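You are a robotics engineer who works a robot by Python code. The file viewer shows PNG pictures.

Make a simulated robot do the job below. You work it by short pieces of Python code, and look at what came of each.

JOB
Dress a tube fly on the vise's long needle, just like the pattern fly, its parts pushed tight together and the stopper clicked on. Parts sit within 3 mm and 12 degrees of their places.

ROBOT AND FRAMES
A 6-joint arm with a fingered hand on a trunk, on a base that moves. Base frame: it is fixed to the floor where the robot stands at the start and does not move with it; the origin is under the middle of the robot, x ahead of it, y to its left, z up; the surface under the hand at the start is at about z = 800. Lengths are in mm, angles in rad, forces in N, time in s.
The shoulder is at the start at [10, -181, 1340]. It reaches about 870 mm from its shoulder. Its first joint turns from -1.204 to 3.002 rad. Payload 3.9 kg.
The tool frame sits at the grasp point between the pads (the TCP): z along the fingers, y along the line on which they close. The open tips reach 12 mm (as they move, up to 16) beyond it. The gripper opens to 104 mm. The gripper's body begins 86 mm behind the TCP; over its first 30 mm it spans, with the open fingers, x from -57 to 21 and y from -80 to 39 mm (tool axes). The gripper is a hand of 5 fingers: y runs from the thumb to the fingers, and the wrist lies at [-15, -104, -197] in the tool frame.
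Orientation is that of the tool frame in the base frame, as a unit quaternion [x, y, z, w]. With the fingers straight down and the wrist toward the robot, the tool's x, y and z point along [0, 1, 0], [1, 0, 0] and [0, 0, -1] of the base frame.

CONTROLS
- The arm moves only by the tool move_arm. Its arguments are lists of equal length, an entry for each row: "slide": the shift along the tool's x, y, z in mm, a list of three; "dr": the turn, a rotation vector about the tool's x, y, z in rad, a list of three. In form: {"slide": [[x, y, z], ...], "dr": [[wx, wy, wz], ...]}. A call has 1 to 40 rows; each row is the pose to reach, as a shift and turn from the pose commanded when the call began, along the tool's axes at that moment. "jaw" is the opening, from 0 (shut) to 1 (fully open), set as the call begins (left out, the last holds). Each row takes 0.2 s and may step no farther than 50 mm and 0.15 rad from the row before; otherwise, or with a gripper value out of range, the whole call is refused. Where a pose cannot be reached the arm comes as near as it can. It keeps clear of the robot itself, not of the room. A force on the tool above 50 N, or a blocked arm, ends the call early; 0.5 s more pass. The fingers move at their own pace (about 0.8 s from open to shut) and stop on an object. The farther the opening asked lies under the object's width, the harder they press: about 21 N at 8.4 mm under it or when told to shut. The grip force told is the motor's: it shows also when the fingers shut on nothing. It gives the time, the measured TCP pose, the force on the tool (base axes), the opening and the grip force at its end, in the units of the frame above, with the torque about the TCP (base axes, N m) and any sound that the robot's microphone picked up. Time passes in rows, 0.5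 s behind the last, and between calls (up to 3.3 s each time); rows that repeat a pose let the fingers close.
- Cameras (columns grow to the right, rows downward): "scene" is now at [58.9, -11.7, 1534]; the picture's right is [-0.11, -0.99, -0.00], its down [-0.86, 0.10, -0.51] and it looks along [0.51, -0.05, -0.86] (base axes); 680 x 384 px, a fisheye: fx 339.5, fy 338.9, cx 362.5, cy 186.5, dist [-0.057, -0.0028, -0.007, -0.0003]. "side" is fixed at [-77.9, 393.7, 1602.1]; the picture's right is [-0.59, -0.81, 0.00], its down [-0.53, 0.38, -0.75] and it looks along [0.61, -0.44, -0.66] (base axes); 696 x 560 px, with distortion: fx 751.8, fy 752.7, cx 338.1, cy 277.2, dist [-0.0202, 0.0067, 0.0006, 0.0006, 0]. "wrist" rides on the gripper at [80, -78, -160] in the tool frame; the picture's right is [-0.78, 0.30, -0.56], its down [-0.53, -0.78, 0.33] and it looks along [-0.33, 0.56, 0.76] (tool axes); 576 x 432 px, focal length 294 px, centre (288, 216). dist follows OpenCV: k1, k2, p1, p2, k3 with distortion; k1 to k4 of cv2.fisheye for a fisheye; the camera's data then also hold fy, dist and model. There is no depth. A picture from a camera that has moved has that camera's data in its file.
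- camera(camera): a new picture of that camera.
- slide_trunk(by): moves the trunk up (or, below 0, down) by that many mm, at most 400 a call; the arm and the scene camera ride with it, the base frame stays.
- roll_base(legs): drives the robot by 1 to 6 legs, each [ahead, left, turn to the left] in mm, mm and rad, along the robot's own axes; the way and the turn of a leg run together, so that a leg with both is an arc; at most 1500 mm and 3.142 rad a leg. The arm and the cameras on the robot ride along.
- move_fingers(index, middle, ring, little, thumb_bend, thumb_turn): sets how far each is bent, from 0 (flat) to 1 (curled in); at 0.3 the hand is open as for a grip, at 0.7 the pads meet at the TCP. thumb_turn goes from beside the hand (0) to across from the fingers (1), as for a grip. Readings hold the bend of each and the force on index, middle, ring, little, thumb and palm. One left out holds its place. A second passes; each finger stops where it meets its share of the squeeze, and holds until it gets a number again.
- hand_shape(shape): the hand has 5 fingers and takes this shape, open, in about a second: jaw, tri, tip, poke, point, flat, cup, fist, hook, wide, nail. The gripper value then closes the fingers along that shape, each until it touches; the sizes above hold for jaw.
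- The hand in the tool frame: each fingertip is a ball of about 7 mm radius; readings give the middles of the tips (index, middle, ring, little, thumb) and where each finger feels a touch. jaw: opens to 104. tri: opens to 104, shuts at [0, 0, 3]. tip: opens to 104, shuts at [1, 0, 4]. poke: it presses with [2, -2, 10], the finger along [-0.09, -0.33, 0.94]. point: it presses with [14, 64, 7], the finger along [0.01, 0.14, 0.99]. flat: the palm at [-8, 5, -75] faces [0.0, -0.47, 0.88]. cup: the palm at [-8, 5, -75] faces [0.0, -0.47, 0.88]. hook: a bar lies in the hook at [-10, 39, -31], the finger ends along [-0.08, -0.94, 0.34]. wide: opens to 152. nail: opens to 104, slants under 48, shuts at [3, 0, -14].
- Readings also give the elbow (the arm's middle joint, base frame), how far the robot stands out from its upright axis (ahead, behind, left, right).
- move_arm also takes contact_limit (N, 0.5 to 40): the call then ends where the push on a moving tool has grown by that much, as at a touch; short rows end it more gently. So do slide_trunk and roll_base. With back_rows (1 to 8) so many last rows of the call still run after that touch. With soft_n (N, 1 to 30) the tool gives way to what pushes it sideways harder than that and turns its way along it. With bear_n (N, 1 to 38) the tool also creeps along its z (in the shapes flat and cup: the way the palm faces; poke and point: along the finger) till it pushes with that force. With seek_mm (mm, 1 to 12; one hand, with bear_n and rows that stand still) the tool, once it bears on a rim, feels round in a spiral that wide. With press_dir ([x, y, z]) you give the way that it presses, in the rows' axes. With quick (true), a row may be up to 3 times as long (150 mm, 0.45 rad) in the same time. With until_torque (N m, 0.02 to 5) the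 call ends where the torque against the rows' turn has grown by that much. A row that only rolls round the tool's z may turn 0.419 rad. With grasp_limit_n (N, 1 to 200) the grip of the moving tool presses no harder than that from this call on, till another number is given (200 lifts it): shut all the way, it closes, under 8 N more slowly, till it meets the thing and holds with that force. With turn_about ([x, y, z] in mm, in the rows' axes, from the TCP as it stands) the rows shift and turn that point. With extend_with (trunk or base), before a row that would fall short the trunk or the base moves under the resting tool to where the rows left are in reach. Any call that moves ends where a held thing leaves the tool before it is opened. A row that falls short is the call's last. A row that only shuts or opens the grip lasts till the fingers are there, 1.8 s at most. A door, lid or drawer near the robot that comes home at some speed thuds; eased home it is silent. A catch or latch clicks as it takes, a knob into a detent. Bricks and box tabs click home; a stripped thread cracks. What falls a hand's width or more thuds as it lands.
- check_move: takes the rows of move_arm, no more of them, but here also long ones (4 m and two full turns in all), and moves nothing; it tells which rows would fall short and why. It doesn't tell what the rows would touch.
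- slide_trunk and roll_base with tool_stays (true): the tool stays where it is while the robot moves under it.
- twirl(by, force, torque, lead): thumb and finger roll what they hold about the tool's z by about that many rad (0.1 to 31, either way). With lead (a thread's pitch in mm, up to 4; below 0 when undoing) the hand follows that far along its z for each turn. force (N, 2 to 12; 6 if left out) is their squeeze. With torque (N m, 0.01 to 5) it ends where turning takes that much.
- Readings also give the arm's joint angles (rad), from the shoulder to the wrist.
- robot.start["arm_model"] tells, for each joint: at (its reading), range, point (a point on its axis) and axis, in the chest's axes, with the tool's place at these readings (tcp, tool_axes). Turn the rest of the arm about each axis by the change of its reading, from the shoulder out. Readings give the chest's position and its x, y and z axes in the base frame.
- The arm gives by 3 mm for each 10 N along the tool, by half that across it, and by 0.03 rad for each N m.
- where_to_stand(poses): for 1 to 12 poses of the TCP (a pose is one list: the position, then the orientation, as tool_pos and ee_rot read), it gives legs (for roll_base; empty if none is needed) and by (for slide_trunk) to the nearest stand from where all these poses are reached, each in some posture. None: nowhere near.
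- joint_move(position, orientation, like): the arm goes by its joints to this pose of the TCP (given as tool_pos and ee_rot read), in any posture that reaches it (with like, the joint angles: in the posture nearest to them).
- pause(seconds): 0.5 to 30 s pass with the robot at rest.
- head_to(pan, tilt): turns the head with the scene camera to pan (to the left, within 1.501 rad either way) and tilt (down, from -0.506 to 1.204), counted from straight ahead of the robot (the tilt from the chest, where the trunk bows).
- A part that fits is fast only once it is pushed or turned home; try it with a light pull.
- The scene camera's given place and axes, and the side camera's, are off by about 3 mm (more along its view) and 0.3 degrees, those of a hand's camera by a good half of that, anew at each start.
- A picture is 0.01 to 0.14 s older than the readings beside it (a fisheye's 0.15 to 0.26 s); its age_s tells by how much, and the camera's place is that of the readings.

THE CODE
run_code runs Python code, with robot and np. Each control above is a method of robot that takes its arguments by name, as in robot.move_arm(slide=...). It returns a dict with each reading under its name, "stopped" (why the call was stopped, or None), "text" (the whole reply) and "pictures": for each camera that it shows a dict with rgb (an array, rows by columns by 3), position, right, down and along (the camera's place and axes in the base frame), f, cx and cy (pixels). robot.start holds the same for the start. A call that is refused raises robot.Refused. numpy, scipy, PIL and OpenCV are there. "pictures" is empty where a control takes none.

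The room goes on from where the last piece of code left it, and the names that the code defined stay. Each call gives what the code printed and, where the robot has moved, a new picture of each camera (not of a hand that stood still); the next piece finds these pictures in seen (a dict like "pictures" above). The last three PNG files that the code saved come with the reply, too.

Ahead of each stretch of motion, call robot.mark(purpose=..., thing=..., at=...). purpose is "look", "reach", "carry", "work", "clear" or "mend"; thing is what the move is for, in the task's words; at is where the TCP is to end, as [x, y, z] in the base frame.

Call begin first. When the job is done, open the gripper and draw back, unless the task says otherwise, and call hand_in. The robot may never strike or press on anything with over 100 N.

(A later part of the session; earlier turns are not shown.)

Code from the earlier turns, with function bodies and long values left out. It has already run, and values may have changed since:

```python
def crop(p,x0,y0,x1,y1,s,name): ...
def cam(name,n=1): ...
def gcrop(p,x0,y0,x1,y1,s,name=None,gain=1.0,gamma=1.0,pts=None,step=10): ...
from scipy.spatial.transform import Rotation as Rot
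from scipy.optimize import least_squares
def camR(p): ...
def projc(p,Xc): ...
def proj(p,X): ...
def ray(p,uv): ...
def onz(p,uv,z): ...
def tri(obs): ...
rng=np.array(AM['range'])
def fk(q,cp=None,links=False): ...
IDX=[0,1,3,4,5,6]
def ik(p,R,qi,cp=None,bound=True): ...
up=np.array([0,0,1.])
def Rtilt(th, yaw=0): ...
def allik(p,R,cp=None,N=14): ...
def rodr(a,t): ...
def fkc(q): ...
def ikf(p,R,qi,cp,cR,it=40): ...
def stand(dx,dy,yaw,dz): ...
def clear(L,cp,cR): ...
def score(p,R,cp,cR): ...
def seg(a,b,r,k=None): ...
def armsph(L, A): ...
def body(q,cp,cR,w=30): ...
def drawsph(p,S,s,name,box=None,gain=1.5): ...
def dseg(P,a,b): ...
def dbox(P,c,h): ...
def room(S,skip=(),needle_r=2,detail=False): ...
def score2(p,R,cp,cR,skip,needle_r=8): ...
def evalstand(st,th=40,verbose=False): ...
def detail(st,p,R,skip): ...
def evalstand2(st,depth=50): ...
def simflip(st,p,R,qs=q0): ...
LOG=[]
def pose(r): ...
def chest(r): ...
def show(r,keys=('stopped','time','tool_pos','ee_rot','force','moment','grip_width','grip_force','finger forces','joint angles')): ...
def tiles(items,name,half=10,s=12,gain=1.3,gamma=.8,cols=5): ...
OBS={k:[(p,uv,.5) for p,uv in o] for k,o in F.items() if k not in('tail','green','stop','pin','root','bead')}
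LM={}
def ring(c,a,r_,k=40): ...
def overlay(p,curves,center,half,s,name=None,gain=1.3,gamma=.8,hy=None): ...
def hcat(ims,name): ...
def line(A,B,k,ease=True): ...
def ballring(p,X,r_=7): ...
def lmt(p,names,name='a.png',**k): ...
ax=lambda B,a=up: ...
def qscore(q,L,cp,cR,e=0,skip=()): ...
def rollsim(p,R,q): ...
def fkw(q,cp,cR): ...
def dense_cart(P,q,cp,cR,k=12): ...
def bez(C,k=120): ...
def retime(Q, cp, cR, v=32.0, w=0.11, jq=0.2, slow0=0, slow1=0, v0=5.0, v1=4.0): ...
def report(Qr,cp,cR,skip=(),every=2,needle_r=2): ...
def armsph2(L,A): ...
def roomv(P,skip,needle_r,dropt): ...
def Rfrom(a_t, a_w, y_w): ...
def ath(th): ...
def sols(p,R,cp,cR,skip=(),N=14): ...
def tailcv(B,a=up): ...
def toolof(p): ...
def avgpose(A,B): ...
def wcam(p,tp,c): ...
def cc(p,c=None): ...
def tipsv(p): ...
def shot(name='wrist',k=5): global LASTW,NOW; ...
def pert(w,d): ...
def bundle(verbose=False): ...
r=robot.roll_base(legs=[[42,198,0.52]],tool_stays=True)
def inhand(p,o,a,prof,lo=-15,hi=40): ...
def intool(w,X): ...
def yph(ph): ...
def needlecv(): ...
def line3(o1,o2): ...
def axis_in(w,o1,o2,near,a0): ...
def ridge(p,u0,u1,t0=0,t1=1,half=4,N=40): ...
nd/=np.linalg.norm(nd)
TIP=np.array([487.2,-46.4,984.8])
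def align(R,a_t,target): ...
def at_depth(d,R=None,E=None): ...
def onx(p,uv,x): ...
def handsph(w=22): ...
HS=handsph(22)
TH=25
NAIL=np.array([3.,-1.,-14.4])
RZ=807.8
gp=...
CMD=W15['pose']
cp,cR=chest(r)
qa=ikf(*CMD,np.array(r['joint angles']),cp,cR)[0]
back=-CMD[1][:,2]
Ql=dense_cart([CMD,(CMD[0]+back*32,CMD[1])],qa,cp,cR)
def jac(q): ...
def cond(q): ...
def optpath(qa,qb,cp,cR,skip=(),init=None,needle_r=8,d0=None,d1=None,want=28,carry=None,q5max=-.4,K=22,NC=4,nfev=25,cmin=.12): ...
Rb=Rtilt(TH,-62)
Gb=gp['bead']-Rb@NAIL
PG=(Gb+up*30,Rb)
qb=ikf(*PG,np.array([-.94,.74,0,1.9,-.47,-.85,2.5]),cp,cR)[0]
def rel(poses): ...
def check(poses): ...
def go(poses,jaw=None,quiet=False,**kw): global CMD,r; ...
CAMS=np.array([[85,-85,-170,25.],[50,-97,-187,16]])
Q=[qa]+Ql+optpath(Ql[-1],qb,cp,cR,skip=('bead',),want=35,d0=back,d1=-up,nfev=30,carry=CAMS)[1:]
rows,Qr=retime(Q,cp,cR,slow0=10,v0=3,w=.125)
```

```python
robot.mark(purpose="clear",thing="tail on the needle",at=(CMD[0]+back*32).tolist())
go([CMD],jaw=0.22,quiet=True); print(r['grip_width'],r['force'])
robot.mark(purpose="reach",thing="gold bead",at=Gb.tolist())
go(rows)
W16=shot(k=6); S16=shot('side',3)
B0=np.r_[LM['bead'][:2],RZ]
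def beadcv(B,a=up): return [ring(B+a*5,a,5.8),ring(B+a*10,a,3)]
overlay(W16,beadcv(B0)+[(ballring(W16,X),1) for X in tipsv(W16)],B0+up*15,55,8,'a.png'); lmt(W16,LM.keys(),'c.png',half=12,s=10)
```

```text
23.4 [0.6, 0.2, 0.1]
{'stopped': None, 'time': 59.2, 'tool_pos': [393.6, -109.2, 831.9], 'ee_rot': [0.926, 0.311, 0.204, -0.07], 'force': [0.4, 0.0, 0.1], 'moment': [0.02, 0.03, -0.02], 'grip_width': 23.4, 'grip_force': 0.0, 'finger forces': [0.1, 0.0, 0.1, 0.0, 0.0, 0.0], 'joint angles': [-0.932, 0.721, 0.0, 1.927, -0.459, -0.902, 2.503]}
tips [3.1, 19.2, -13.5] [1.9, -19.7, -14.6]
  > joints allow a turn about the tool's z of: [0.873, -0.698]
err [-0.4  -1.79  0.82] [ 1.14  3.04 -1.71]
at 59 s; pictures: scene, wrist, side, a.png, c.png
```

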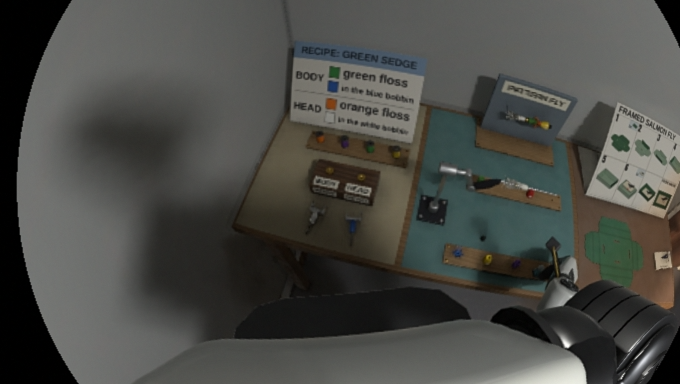

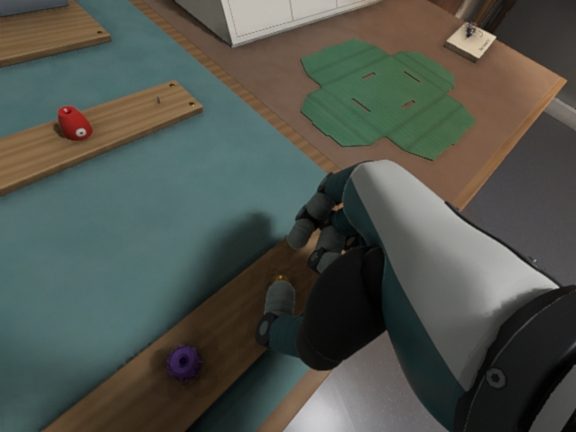

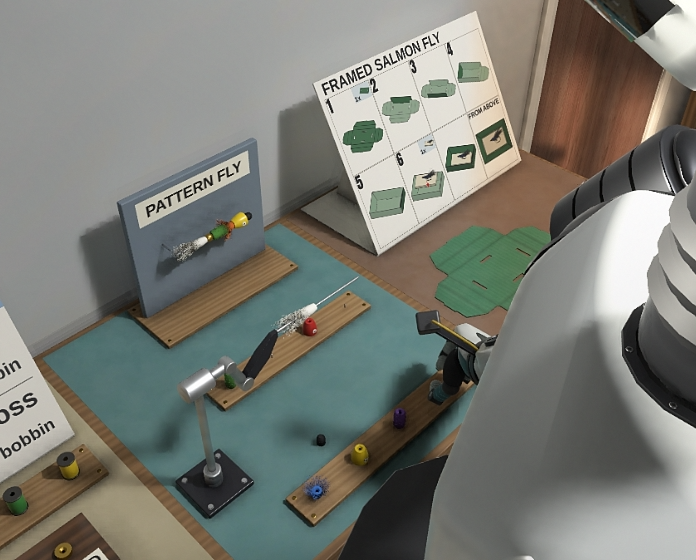

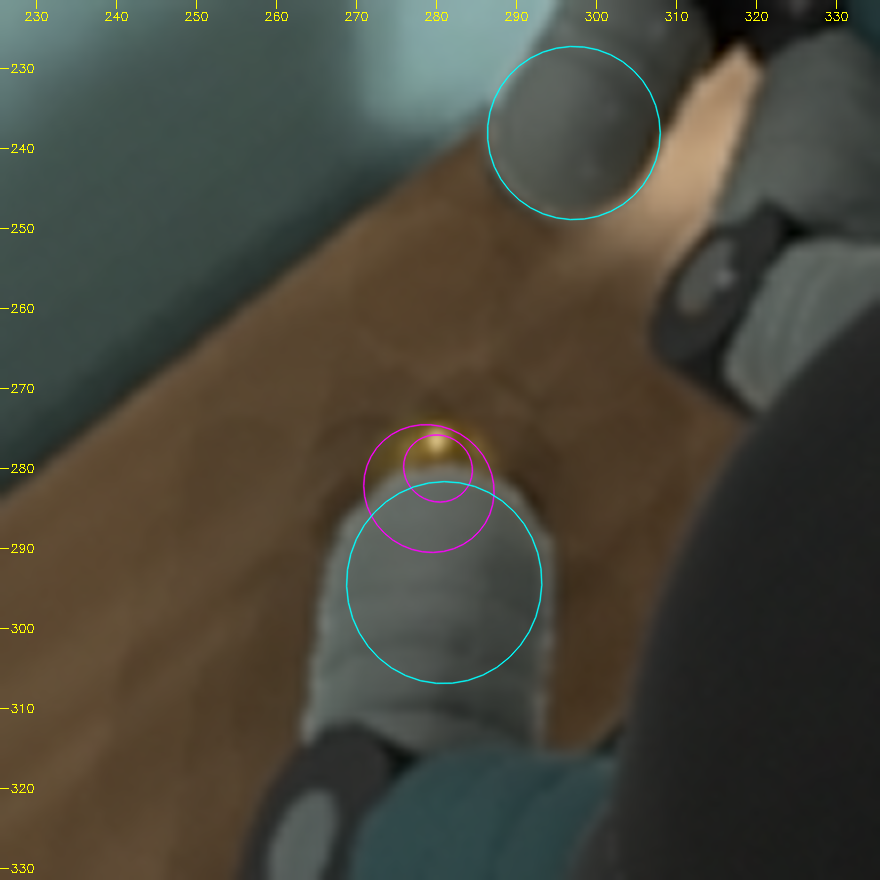

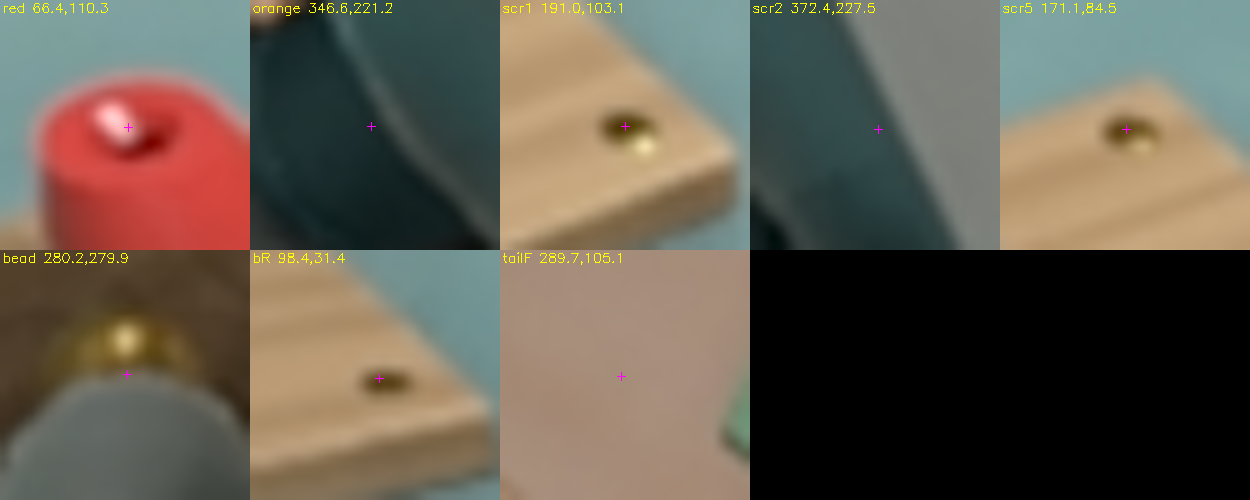

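```python
for k,uv in {'red':(66.8,110.6),'scr1':(191.4,103.6),'scr5':(171.5,85.0),'bR':(99.0,31.8)}.items(): OBS[k].append((W16,uv,.6))
ht=np.array([np.cos(np.radians(TH)),0,np.sin(np.radians(TH))]); at=ath(TH)
CMD=W16['pose']
Gb=B0+up*7.6-Rb@(np.array([3.0,-.8,-14.4])+ht*1.2)+np.array([-.3,-.3,0])
go(line(CMD,(Gb+up*3.5,Rb),5))
W17=shot(k=8)
pt,Rt=W17['pose']
overlay(W17,beadcv(B0)+[(ballring(W17,X),1) for X in tipsv(W17)]+[(pt+Rt@np.array([3.1,-.8,-14.4]),2)],B0+up*8,35,12,'a.png',gain=1.8); print(intool(W17,B0+up*5))
```

```text
{'stopped': None, 'time': 60.5, 'tool_pos': [392.0, -108.4, 803.8], 'ee_rot': [0.926, 0.311, 0.203, -0.069], 'force': [-0.3, -0.5, -0.8], 'moment': [0.05, -0.03, 0.04], 'grip_width': 23.4, 'grip_force': 0.1, 'finger forces': [0.1, 0.0, 0.1, 0.0, 0.0, 0.0], 'joint angles': [-0.852, 0.613, 0.0, 1.822, -0.506, -0.829, 2.435]}
tips [3.1, 19.2, -13.5] [1.9, -19.7, -14.6]
  > joints allow a turn about the tool's z of: [1.047, -0.698]
err [-0.63 -0.12 -0.78] [-1.33  4.27 -1.98]
[ 1.84 -0.87 -8.21]
at 61 s; pictures: scene, wrist, side, a.png
```

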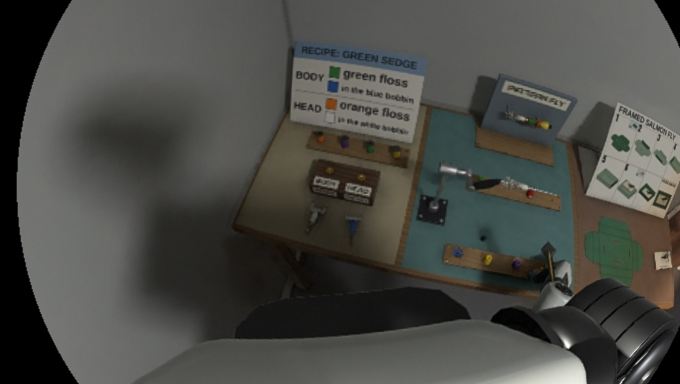

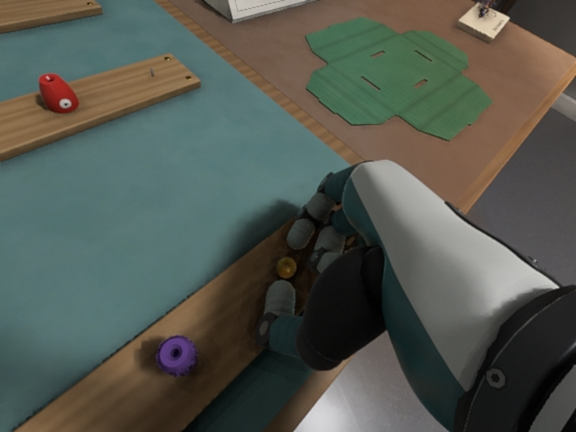

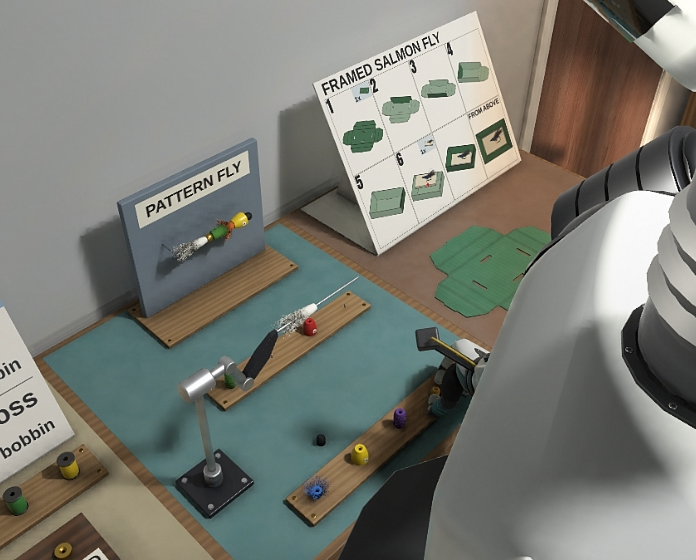

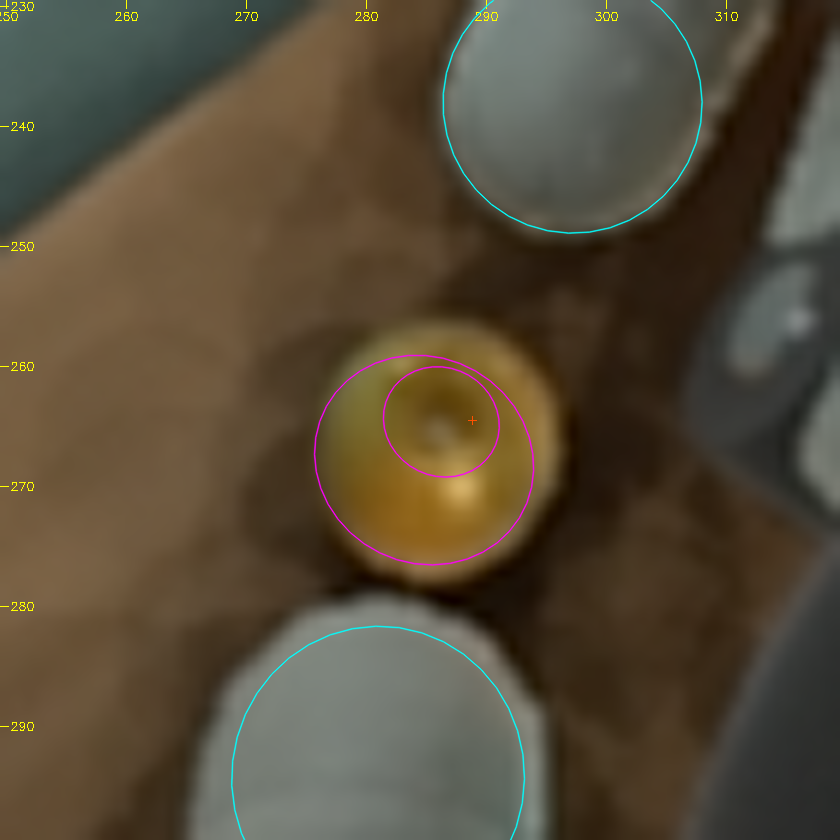

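```python
Bc=onz(cc(W17),(286.2,267.1),RZ+5.2); print(Bc,intool(W17,Bc))
CMD=W17['pose']; R0=CMD[1]
G=Bc+up*2.4-R0@(np.array([3.1,-.9,-14.4])+ht*1.1)
print(G-CMD[0])
go([(G+up*1.8,R0),(G+up*1.0,R0)],quiet=True)
go([CMD]*3,bear_n=2,press_dir=(-at).tolist())
W18=shot(k=6); pt,Rt=W18['pose']
overlay(W18,[ring(Bc,up,6.6)]+[(ballring(W18,X),1) for X in tipsv(W18)]+[(pt+Rt@np.array([3.1,-.8,-14.4]),2),(pt+Rt@np.array([3.1,-.8,-11.8]),3)],B0+up*8,35,12,'a.png',gain=1.8); print(intool(W18,Bc))
```

```text
[ 390.53 -109.52  813.  ] [ 1.3  -0.29 -8.67]
[ 0.1  -0.68 -3.55]
{'stopped': None, 'time': 61.8, 'tool_pos': [393.2, -109.3, 801.6], 'ee_rot': [0.926, 0.311, 0.203, -0.07], 'force': [-0.8, 0.9, 1.3], 'moment': [0.01, 0.05, -0.01], 'grip_width': 23.7, 'grip_force': 0.1, 'finger forces': [0.8, 0.0, 0.0, 0.1, 1.4, 0.0], 'joint angles': [-0.846, 0.611, 0.0, 1.808, -0.506, -0.819, 2.433]}
tips [3.1, 19.2, -13.5] [3.3, -19.2, -15.2]
  > mean force: [-0.37, 0.33, 1.91]
  > touch: [[-2.3, 20.8, -7.9], -, -, -, [-2.1, -22.2, -8.1]]
  > joints allow a turn about the tool's z of: [1.047, -0.524]
err [ 0.45 -0.36 -0.43] [1.44 0.99 0.51]
[  2.68  -1.57 -11.62]
at 62 s; pictures: scene, wrist, side, a.png
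```

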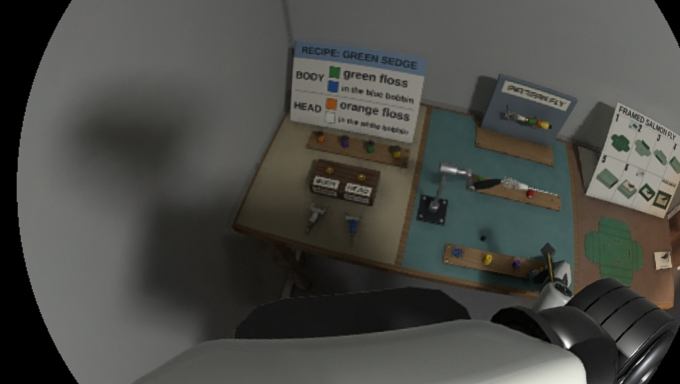

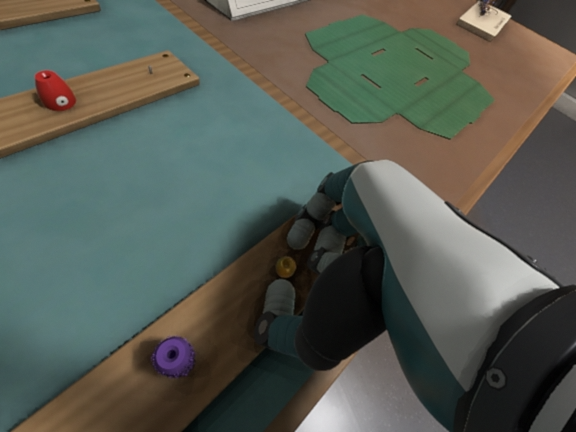

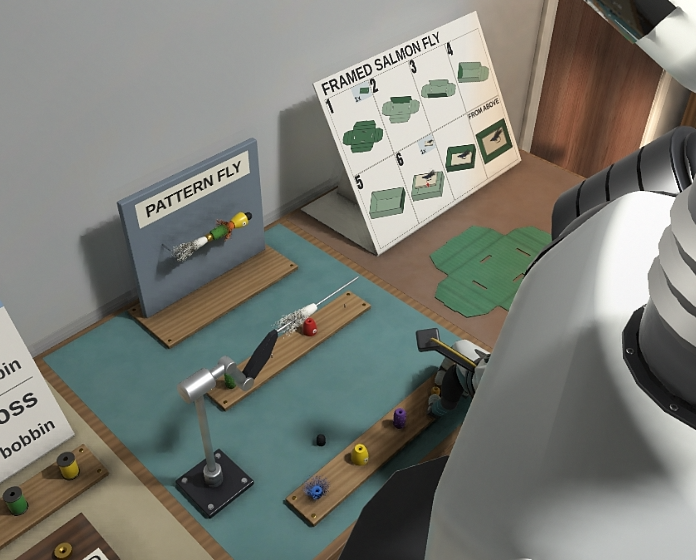

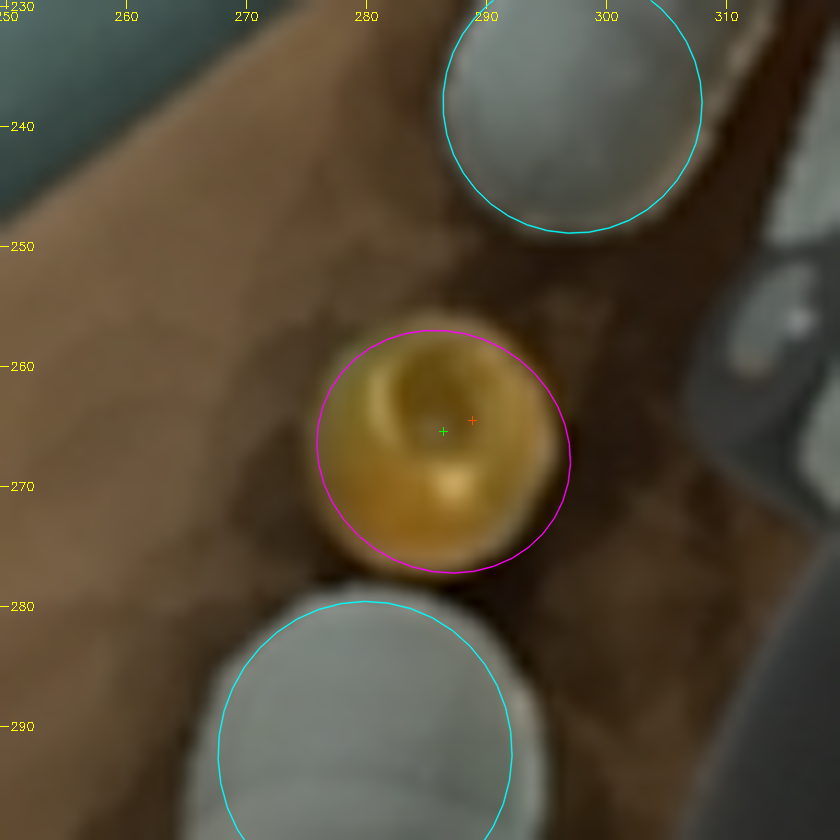

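```python
go([CMD],jaw=0,grasp_limit_n=4,bear_n=2,press_dir=(-at).tolist())
W19=shot(k=6)
def mark(p,pts): pt,Rt=p['pose']; return [(pt+Rt@np.array(x,float),c) for x,c in pts]
overlay(W19,[(ballring(W19,X),1) for X in tipsv(W19)]+mark(W19,[((3.1,-.8,-14.4),2),((3.1,-.8,-11.8),3)]),(286,266),28,15,'a.png',gain=1.8);
```

```text
{'stopped': None, 'time': 62.5, 'tool_pos': [393.4, -109.2, 801.6], 'ee_rot': [0.926, 0.311, 0.203, -0.069], 'force': [-0.8, 0.0, 1.8], 'moment': [-0.01, 0.04, 0.0], 'grip_width': 13.5, 'grip_force': 0.2, 'finger forces': [1.4, 0.0, 0.0, 0.0, 0.7, 0.1], 'joint angles': [-0.845, 0.609, 0.0, 1.808, -0.506, -0.82, 2.433]}
tips [3.1, 12.2, -14.3] [2.9, -12.9, -15.3]
  > touch: [[-2.2, 13.3, -8.1], -, -, -, [-0.7, -14.2, -8.6]]
  > joints allow a turn about the tool's z of: [1.047, -0.524]
err [0.2 0.1 0. ] [-1.85 -0.62 -0.41]
at 63 s; pictures: scene, wrist, side, a.png
```

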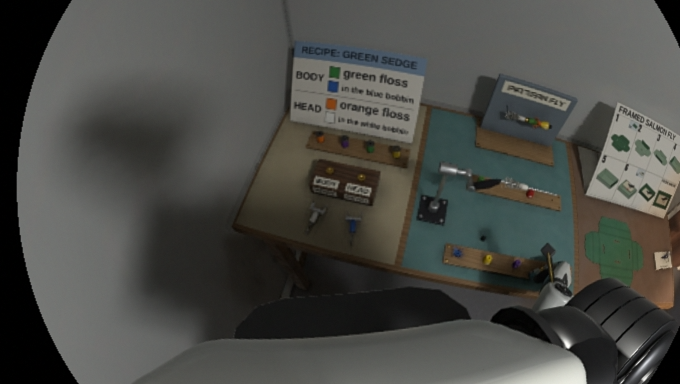

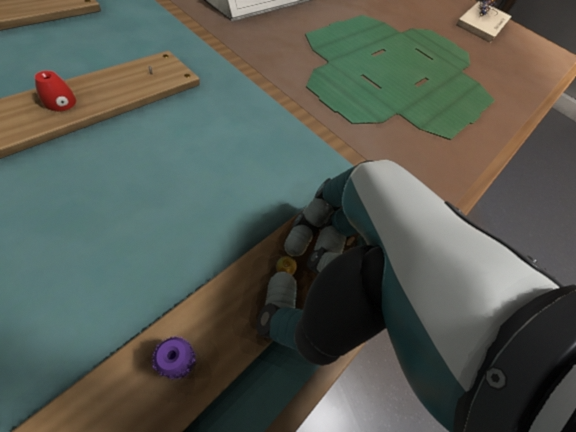

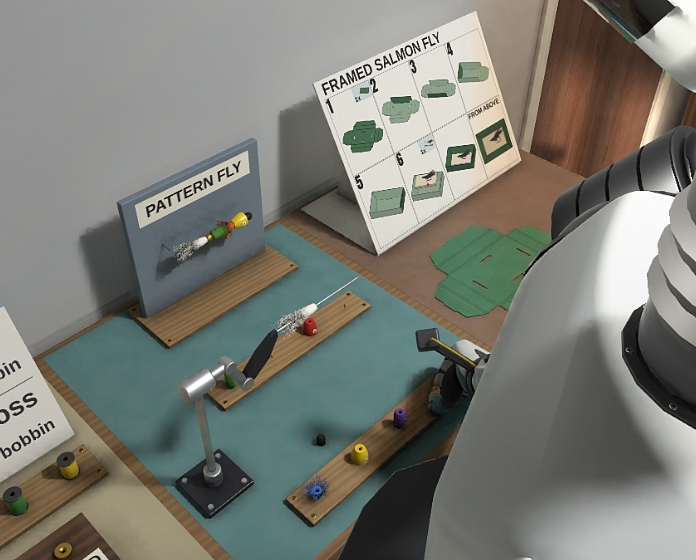

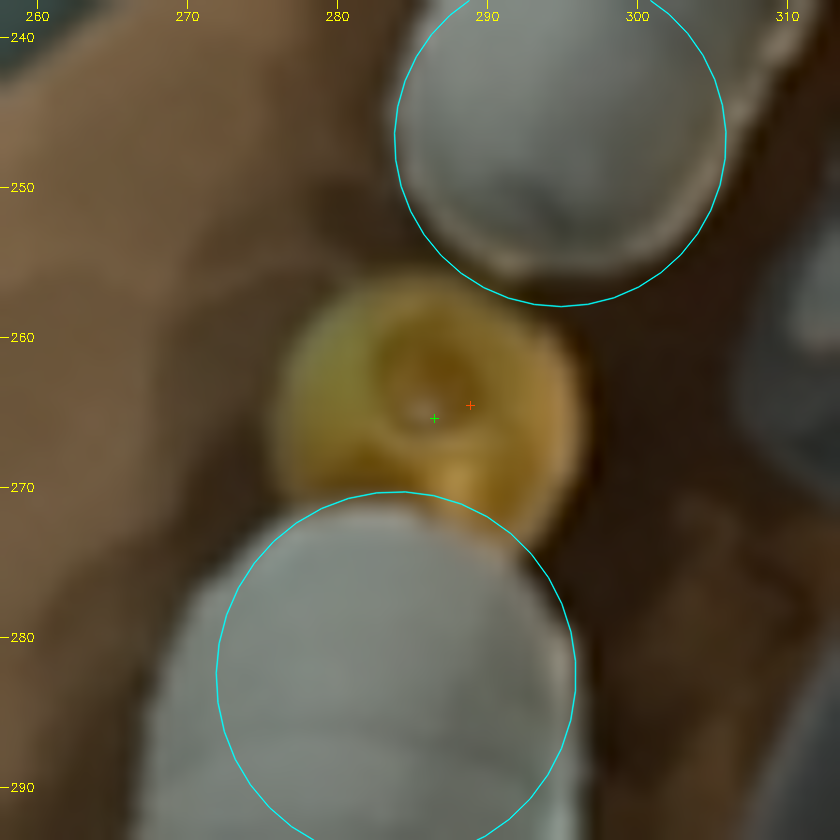

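```python
go([CMD]*3,bear_n=2,press_dir=(-at).tolist())
W19=shot(k=6)
overlay(W19,[(ballring(W19,X),1) for X in tipsv(W19)]+mark(W19,[((3.1,-.8,-14.4),2),((3.1,-.8,-11.8),3)]),(286,266),28,15,'a.png',gain=1.8);
```

```text
{'stopped': None, 'time': 63.6, 'tool_pos': [393.1, -109.3, 801.5], 'ee_rot': [0.926, 0.311, 0.203, -0.069], 'force': [-0.6, -1.9, 2.3], 'moment': [-0.01, 0.01, -0.01], 'grip_width': 7.9, 'grip_force': 3.5, 'finger forces': [4.6, 0.1, 0.0, 0.1, 2.4, 0.0], 'joint angles': [-0.846, 0.609, 0.0, 1.808, -0.508, -0.819, 2.433]}
tips [4.2, 8.7, -13.9] [3.1, -14.6, -15.6]
  > mean force: [0.64, -0.93, 1.87]
  > touch: [[1.7, 5.5, -12.0], -, -, -, [3.1, -8.7, -14.1]]
  > joints allow a turn about the tool's z of: [1.047, -0.524]
err [-0.3 -0.1 -0.1] [0. 0. 0.]
at 64 s; pictures: scene, wrist, side, a.png
```

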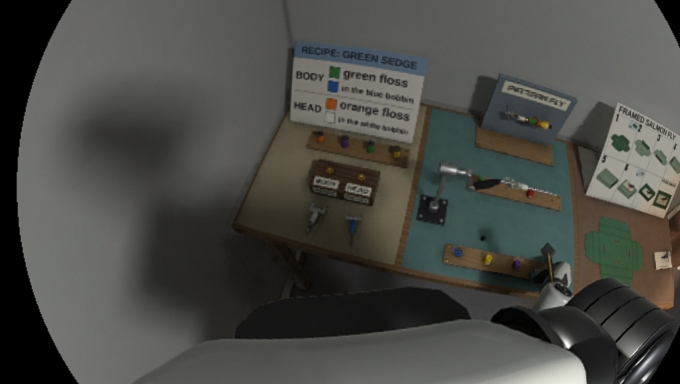

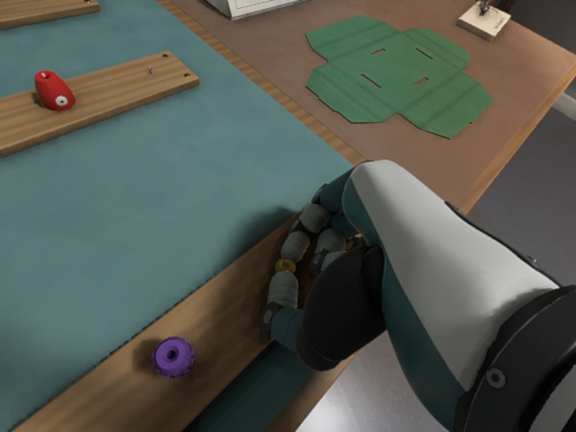

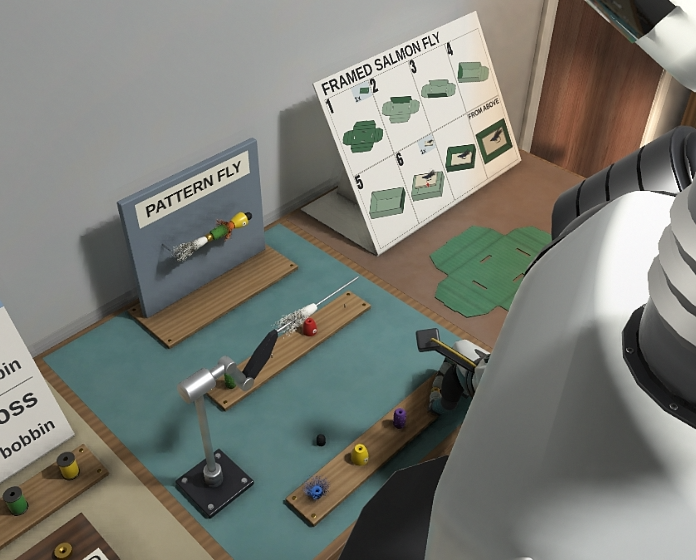

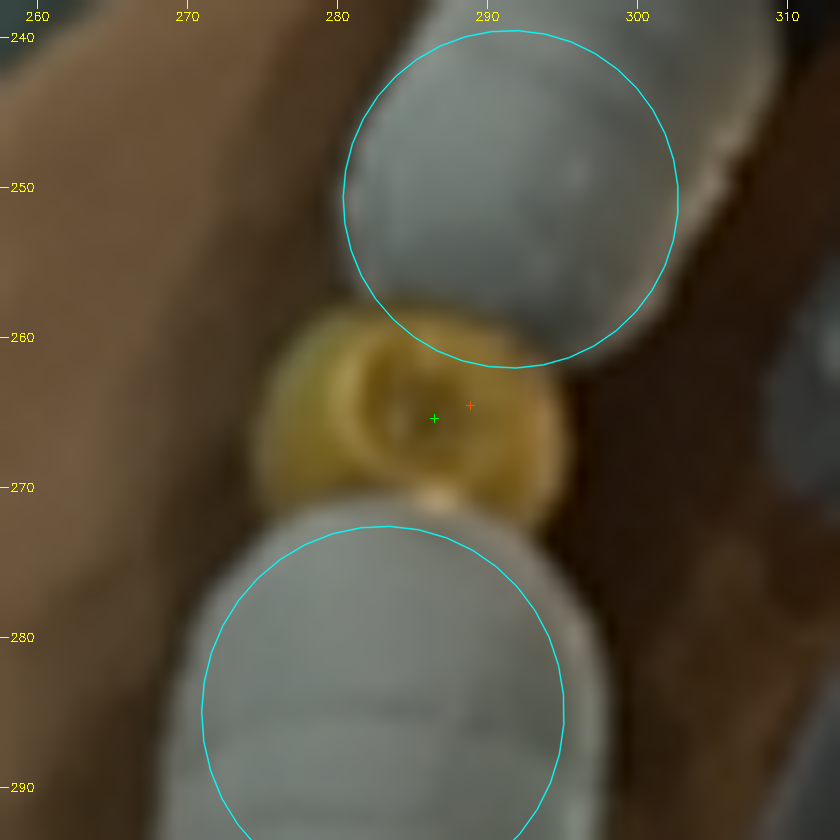

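```python
CMD=W19['pose']; p0,R0=CMD
robot.mark(purpose="carry",thing="gold bead",at=(TIP+nd*20).tolist())
go([(p0+up*z,R0) for z in (3,8,14,20)])
W20=shot(k=6)
a=overlay(W19,mark(W19,[((3.1,-.8,-14.4),2),((3.1,-.8,-11.8),3)]),(286,266),22,15,gain=1.8); b=overlay(W20,mark(W20,[((3.1,-.8,-14.4),2),((3.1,-.8,-11.8),3)]),(286,266),22,15,gain=1.8); hcat([a,b],'a.png')
```

```text
{'stopped': None, 'time': 64.8, 'tool_pos': [390.8, -109.7, 822.3], 'ee_rot': [0.926, 0.311, 0.203, -0.069], 'force': [0.2, 0.3, 0.5], 'moment': [0.03, -0.02, -0.01], 'grip_width': 4.9, 'grip_force': 2.7, 'finger forces': [2.6, 0.0, 0.1, 0.0, 2.5, 0.1], 'joint angles': [-0.904, 0.679, 0.0, 1.887, -0.478, -0.873, 2.475]}
tips [4.9, 7.5, -13.0] [3.2, -13.9, -14.5]
  > touch: [[3.8, 1.9, -6.5], -, -, -, [4.1, -8.6, -9.3]]
  > joints allow a turn about the tool's z of: [1.047, -0.698]
err [-2.48 -0.42  1.05] [-0.2   0.54  0.79]
at 65 s; pictures: scene, wrist, side, a.png
```

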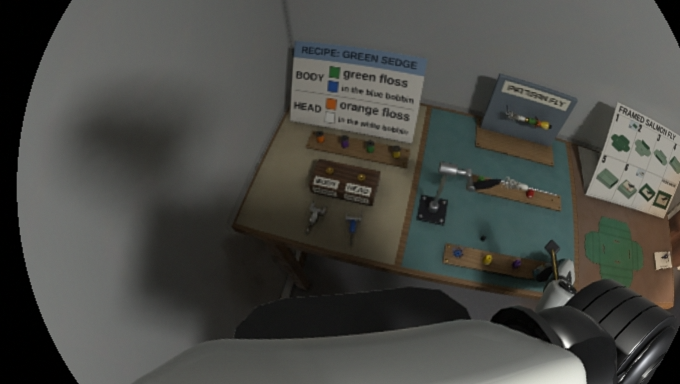

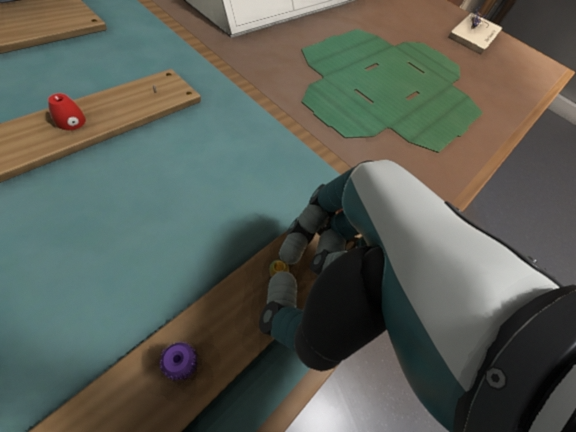

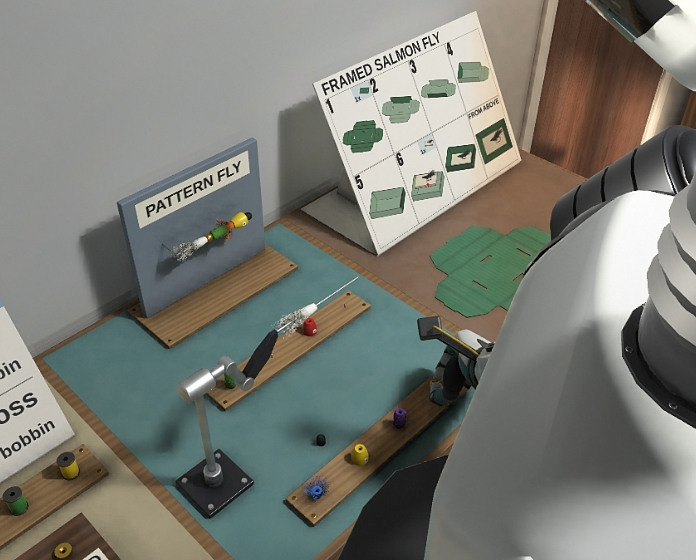

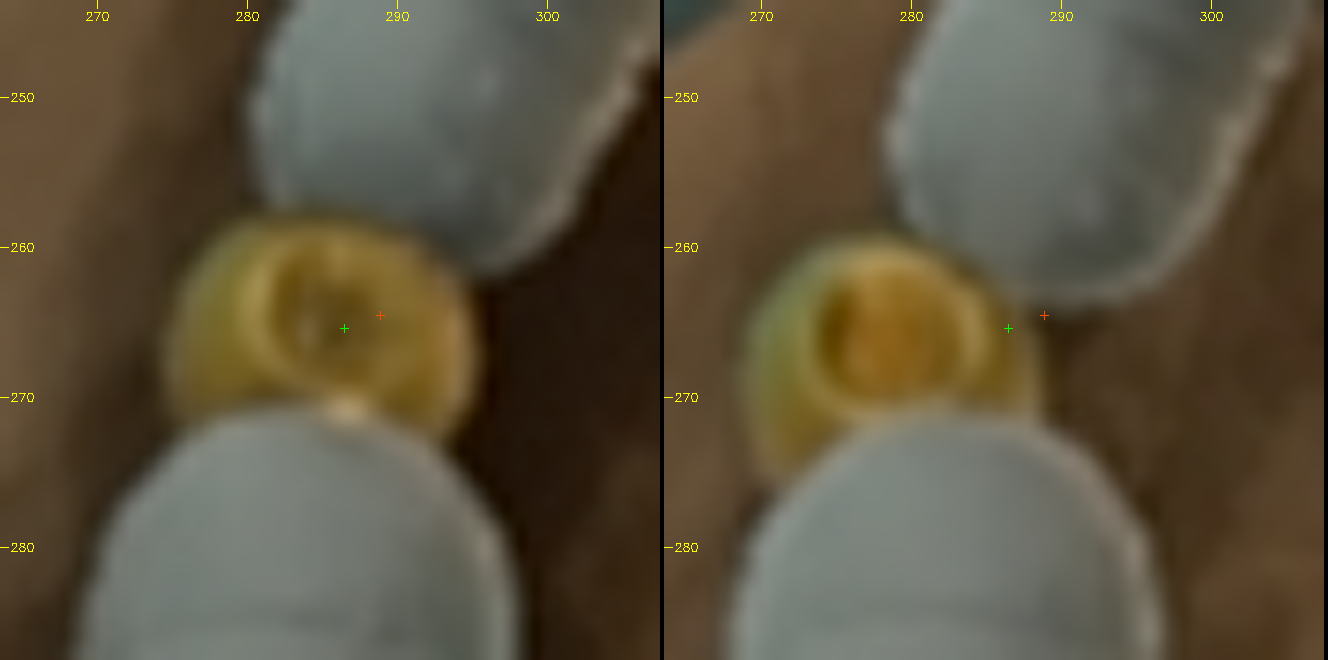

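```python
def ony(p,uv,y):
    q=cc(p); pt,Rt=p.get('w',p)['pose']; o=Rt.T@(q['position']-pt); d=Rt.T@ray(q,np.array(uv,float)); return o+d*(y-o[1])/d[1]
ob=ony(W20,(278.8,269.3),-3.3); print(ob, ony(W19,(284.8,267.7),-2.6))
pinB=onz(cc(W17),(286.2,265.7),814.5); pin2=onz(cc(W18),(285.6,265.2),814.5); print(pinB,pin2,Bc)
pinB=(pinB+pin2+Bc)/3
CMD=W20['pose']; p0,R0=CMD; print('bead now',p0+R0@ob)
G=np.r_[pinB[:2],RZ+5.2+4.5]-R0@ob; print(G-p0)
robot.mark(purpose="mend",thing="gold bead slipping in the pinch",at=G.tolist())
go([(np.r_[(p0*.3+G*.7)[:2],p0[2]-3],R0),(G+up*3.5,R0),(G,R0)])
W21=shot(k=6)
hcat([overlay(w,mark(w,[((3.1,-.8,-14.4),2),((3.1,-.8,-11.8),3)]),(283,266),22,15,gain=1.8) for w in (W20,W21)],'a.png')
```

```text
[ 4.74 -3.3  -6.81] [  3.57  -2.6  -11.57]
[ 390.93 -109.48  814.5 ] [ 391.37 -109.11  814.5 ] [ 390.53 -109.52  813.  ]
bead now [ 391.08 -106.36  829.89]
[ -0.14  -3.02 -12.39]
{'stopped': None, 'time': 65.7, 'tool_pos': [393.2, -112.4, 809.2], 'ee_rot': [0.926, 0.311, 0.204, -0.069], 'force': [-0.1, 0.0, 0.3], 'moment': [0.01, -0.01, -0.03], 'grip_width': 4.9, 'grip_force': 2.9, 'finger forces': [2.5, 0.1, 0.1, 0.1, 2.7, 0.0], 'joint angles': [-0.876, 0.644, 0.0, 1.836, -0.497, -0.834, 2.463]}
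tips [4.9, 7.5, -13.0] [3.2, -13.9, -14.5]
  > touch: [[3.9, 1.1, -6.2], -, -, -, [3.7, -8.1, -8.7]]
  > joints allow a turn about the tool's z of: [1.047, -0.524]
err [ 1.42  0.46 -0.12] [ 0.11 -1.64  0.01]
at 66 s; pictures: scene, wrist, side, a.png
```

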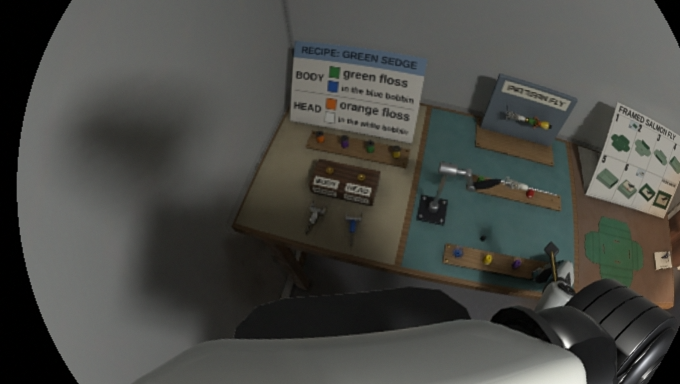

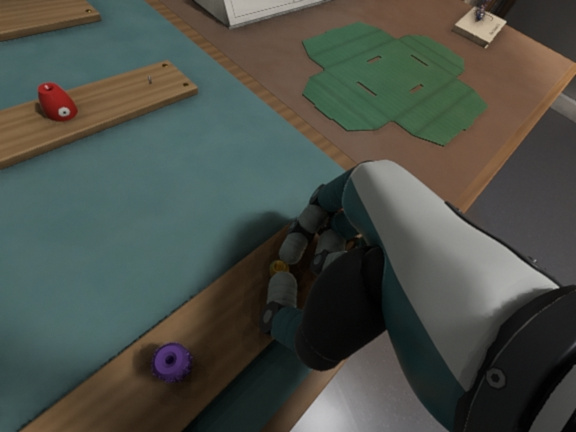

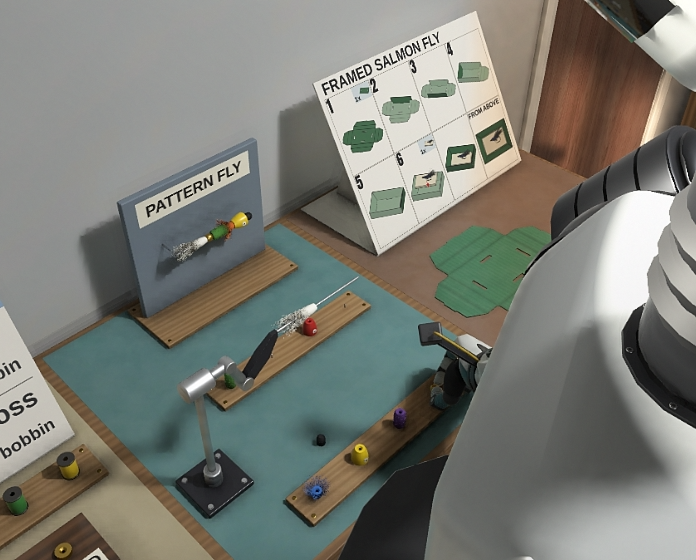

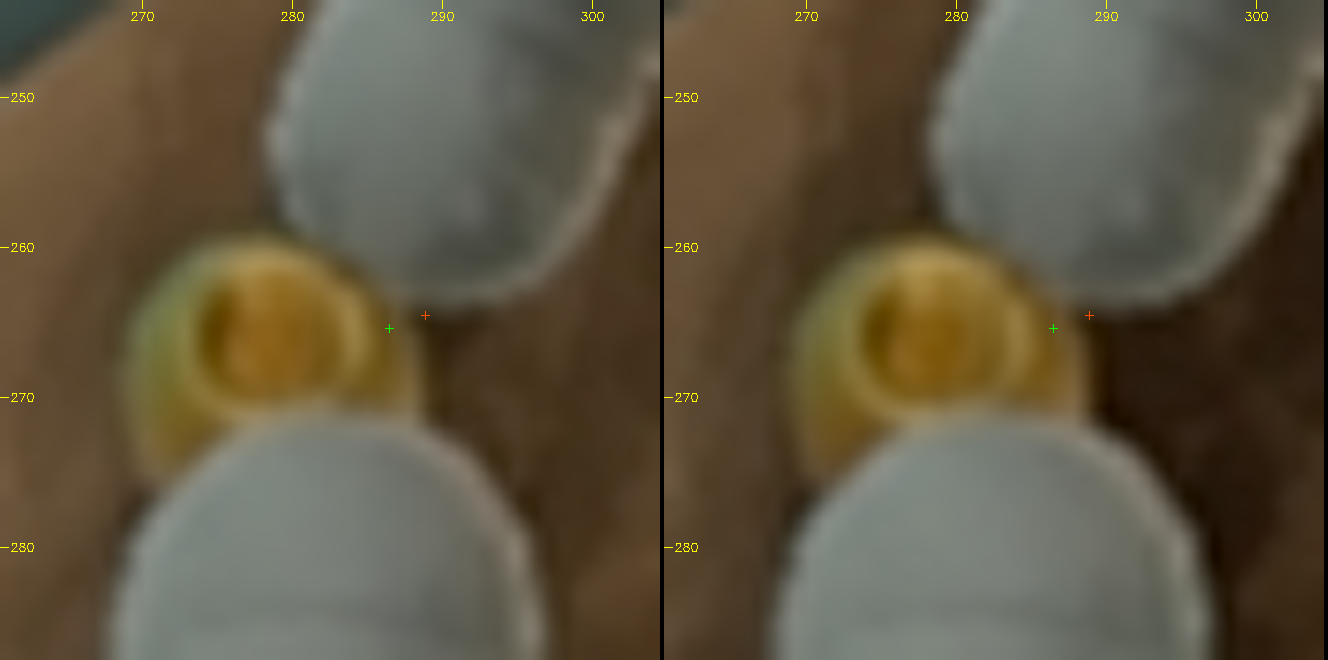

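```python
r=robot.pause(seconds=5); show(r)
W22=shot(k=6)
hcat([overlay(w,mark(w,[((3.1,-.8,-14.4),2),((3.1,-.8,-11.8),3)]),(283,266),22,15,gain=1.8) for w in (W21,W22)],'a.png')
```

```text
{'stopped': None, 'time': 70.7, 'tool_pos': [393.2, -112.6, 809.3], 'ee_rot': [0.926, 0.311, 0.203, -0.069], 'force': [0.3, 0.9, -0.2], 'moment': [0.0, 0.0, -0.01], 'grip_width': 4.9, 'grip_force': 3.1, 'finger forces': [2.5, 0.0, 0.0, 0.0, 2.6, 0.0], 'joint angles': [-0.876, 0.646, 0.0, 1.836, -0.497, -0.834, 2.463]}
tips [4.9, 7.5, -13.0] [3.2, -13.9, -14.5]
  > mean force: [-0.06, -0.03, -0.16]
  > touch: [[3.5, 1.9, -6.1], -, -, -, [3.9, -9.1, -9.0]]
at 71 s; pictures: scene, wrist, side, a.png
```

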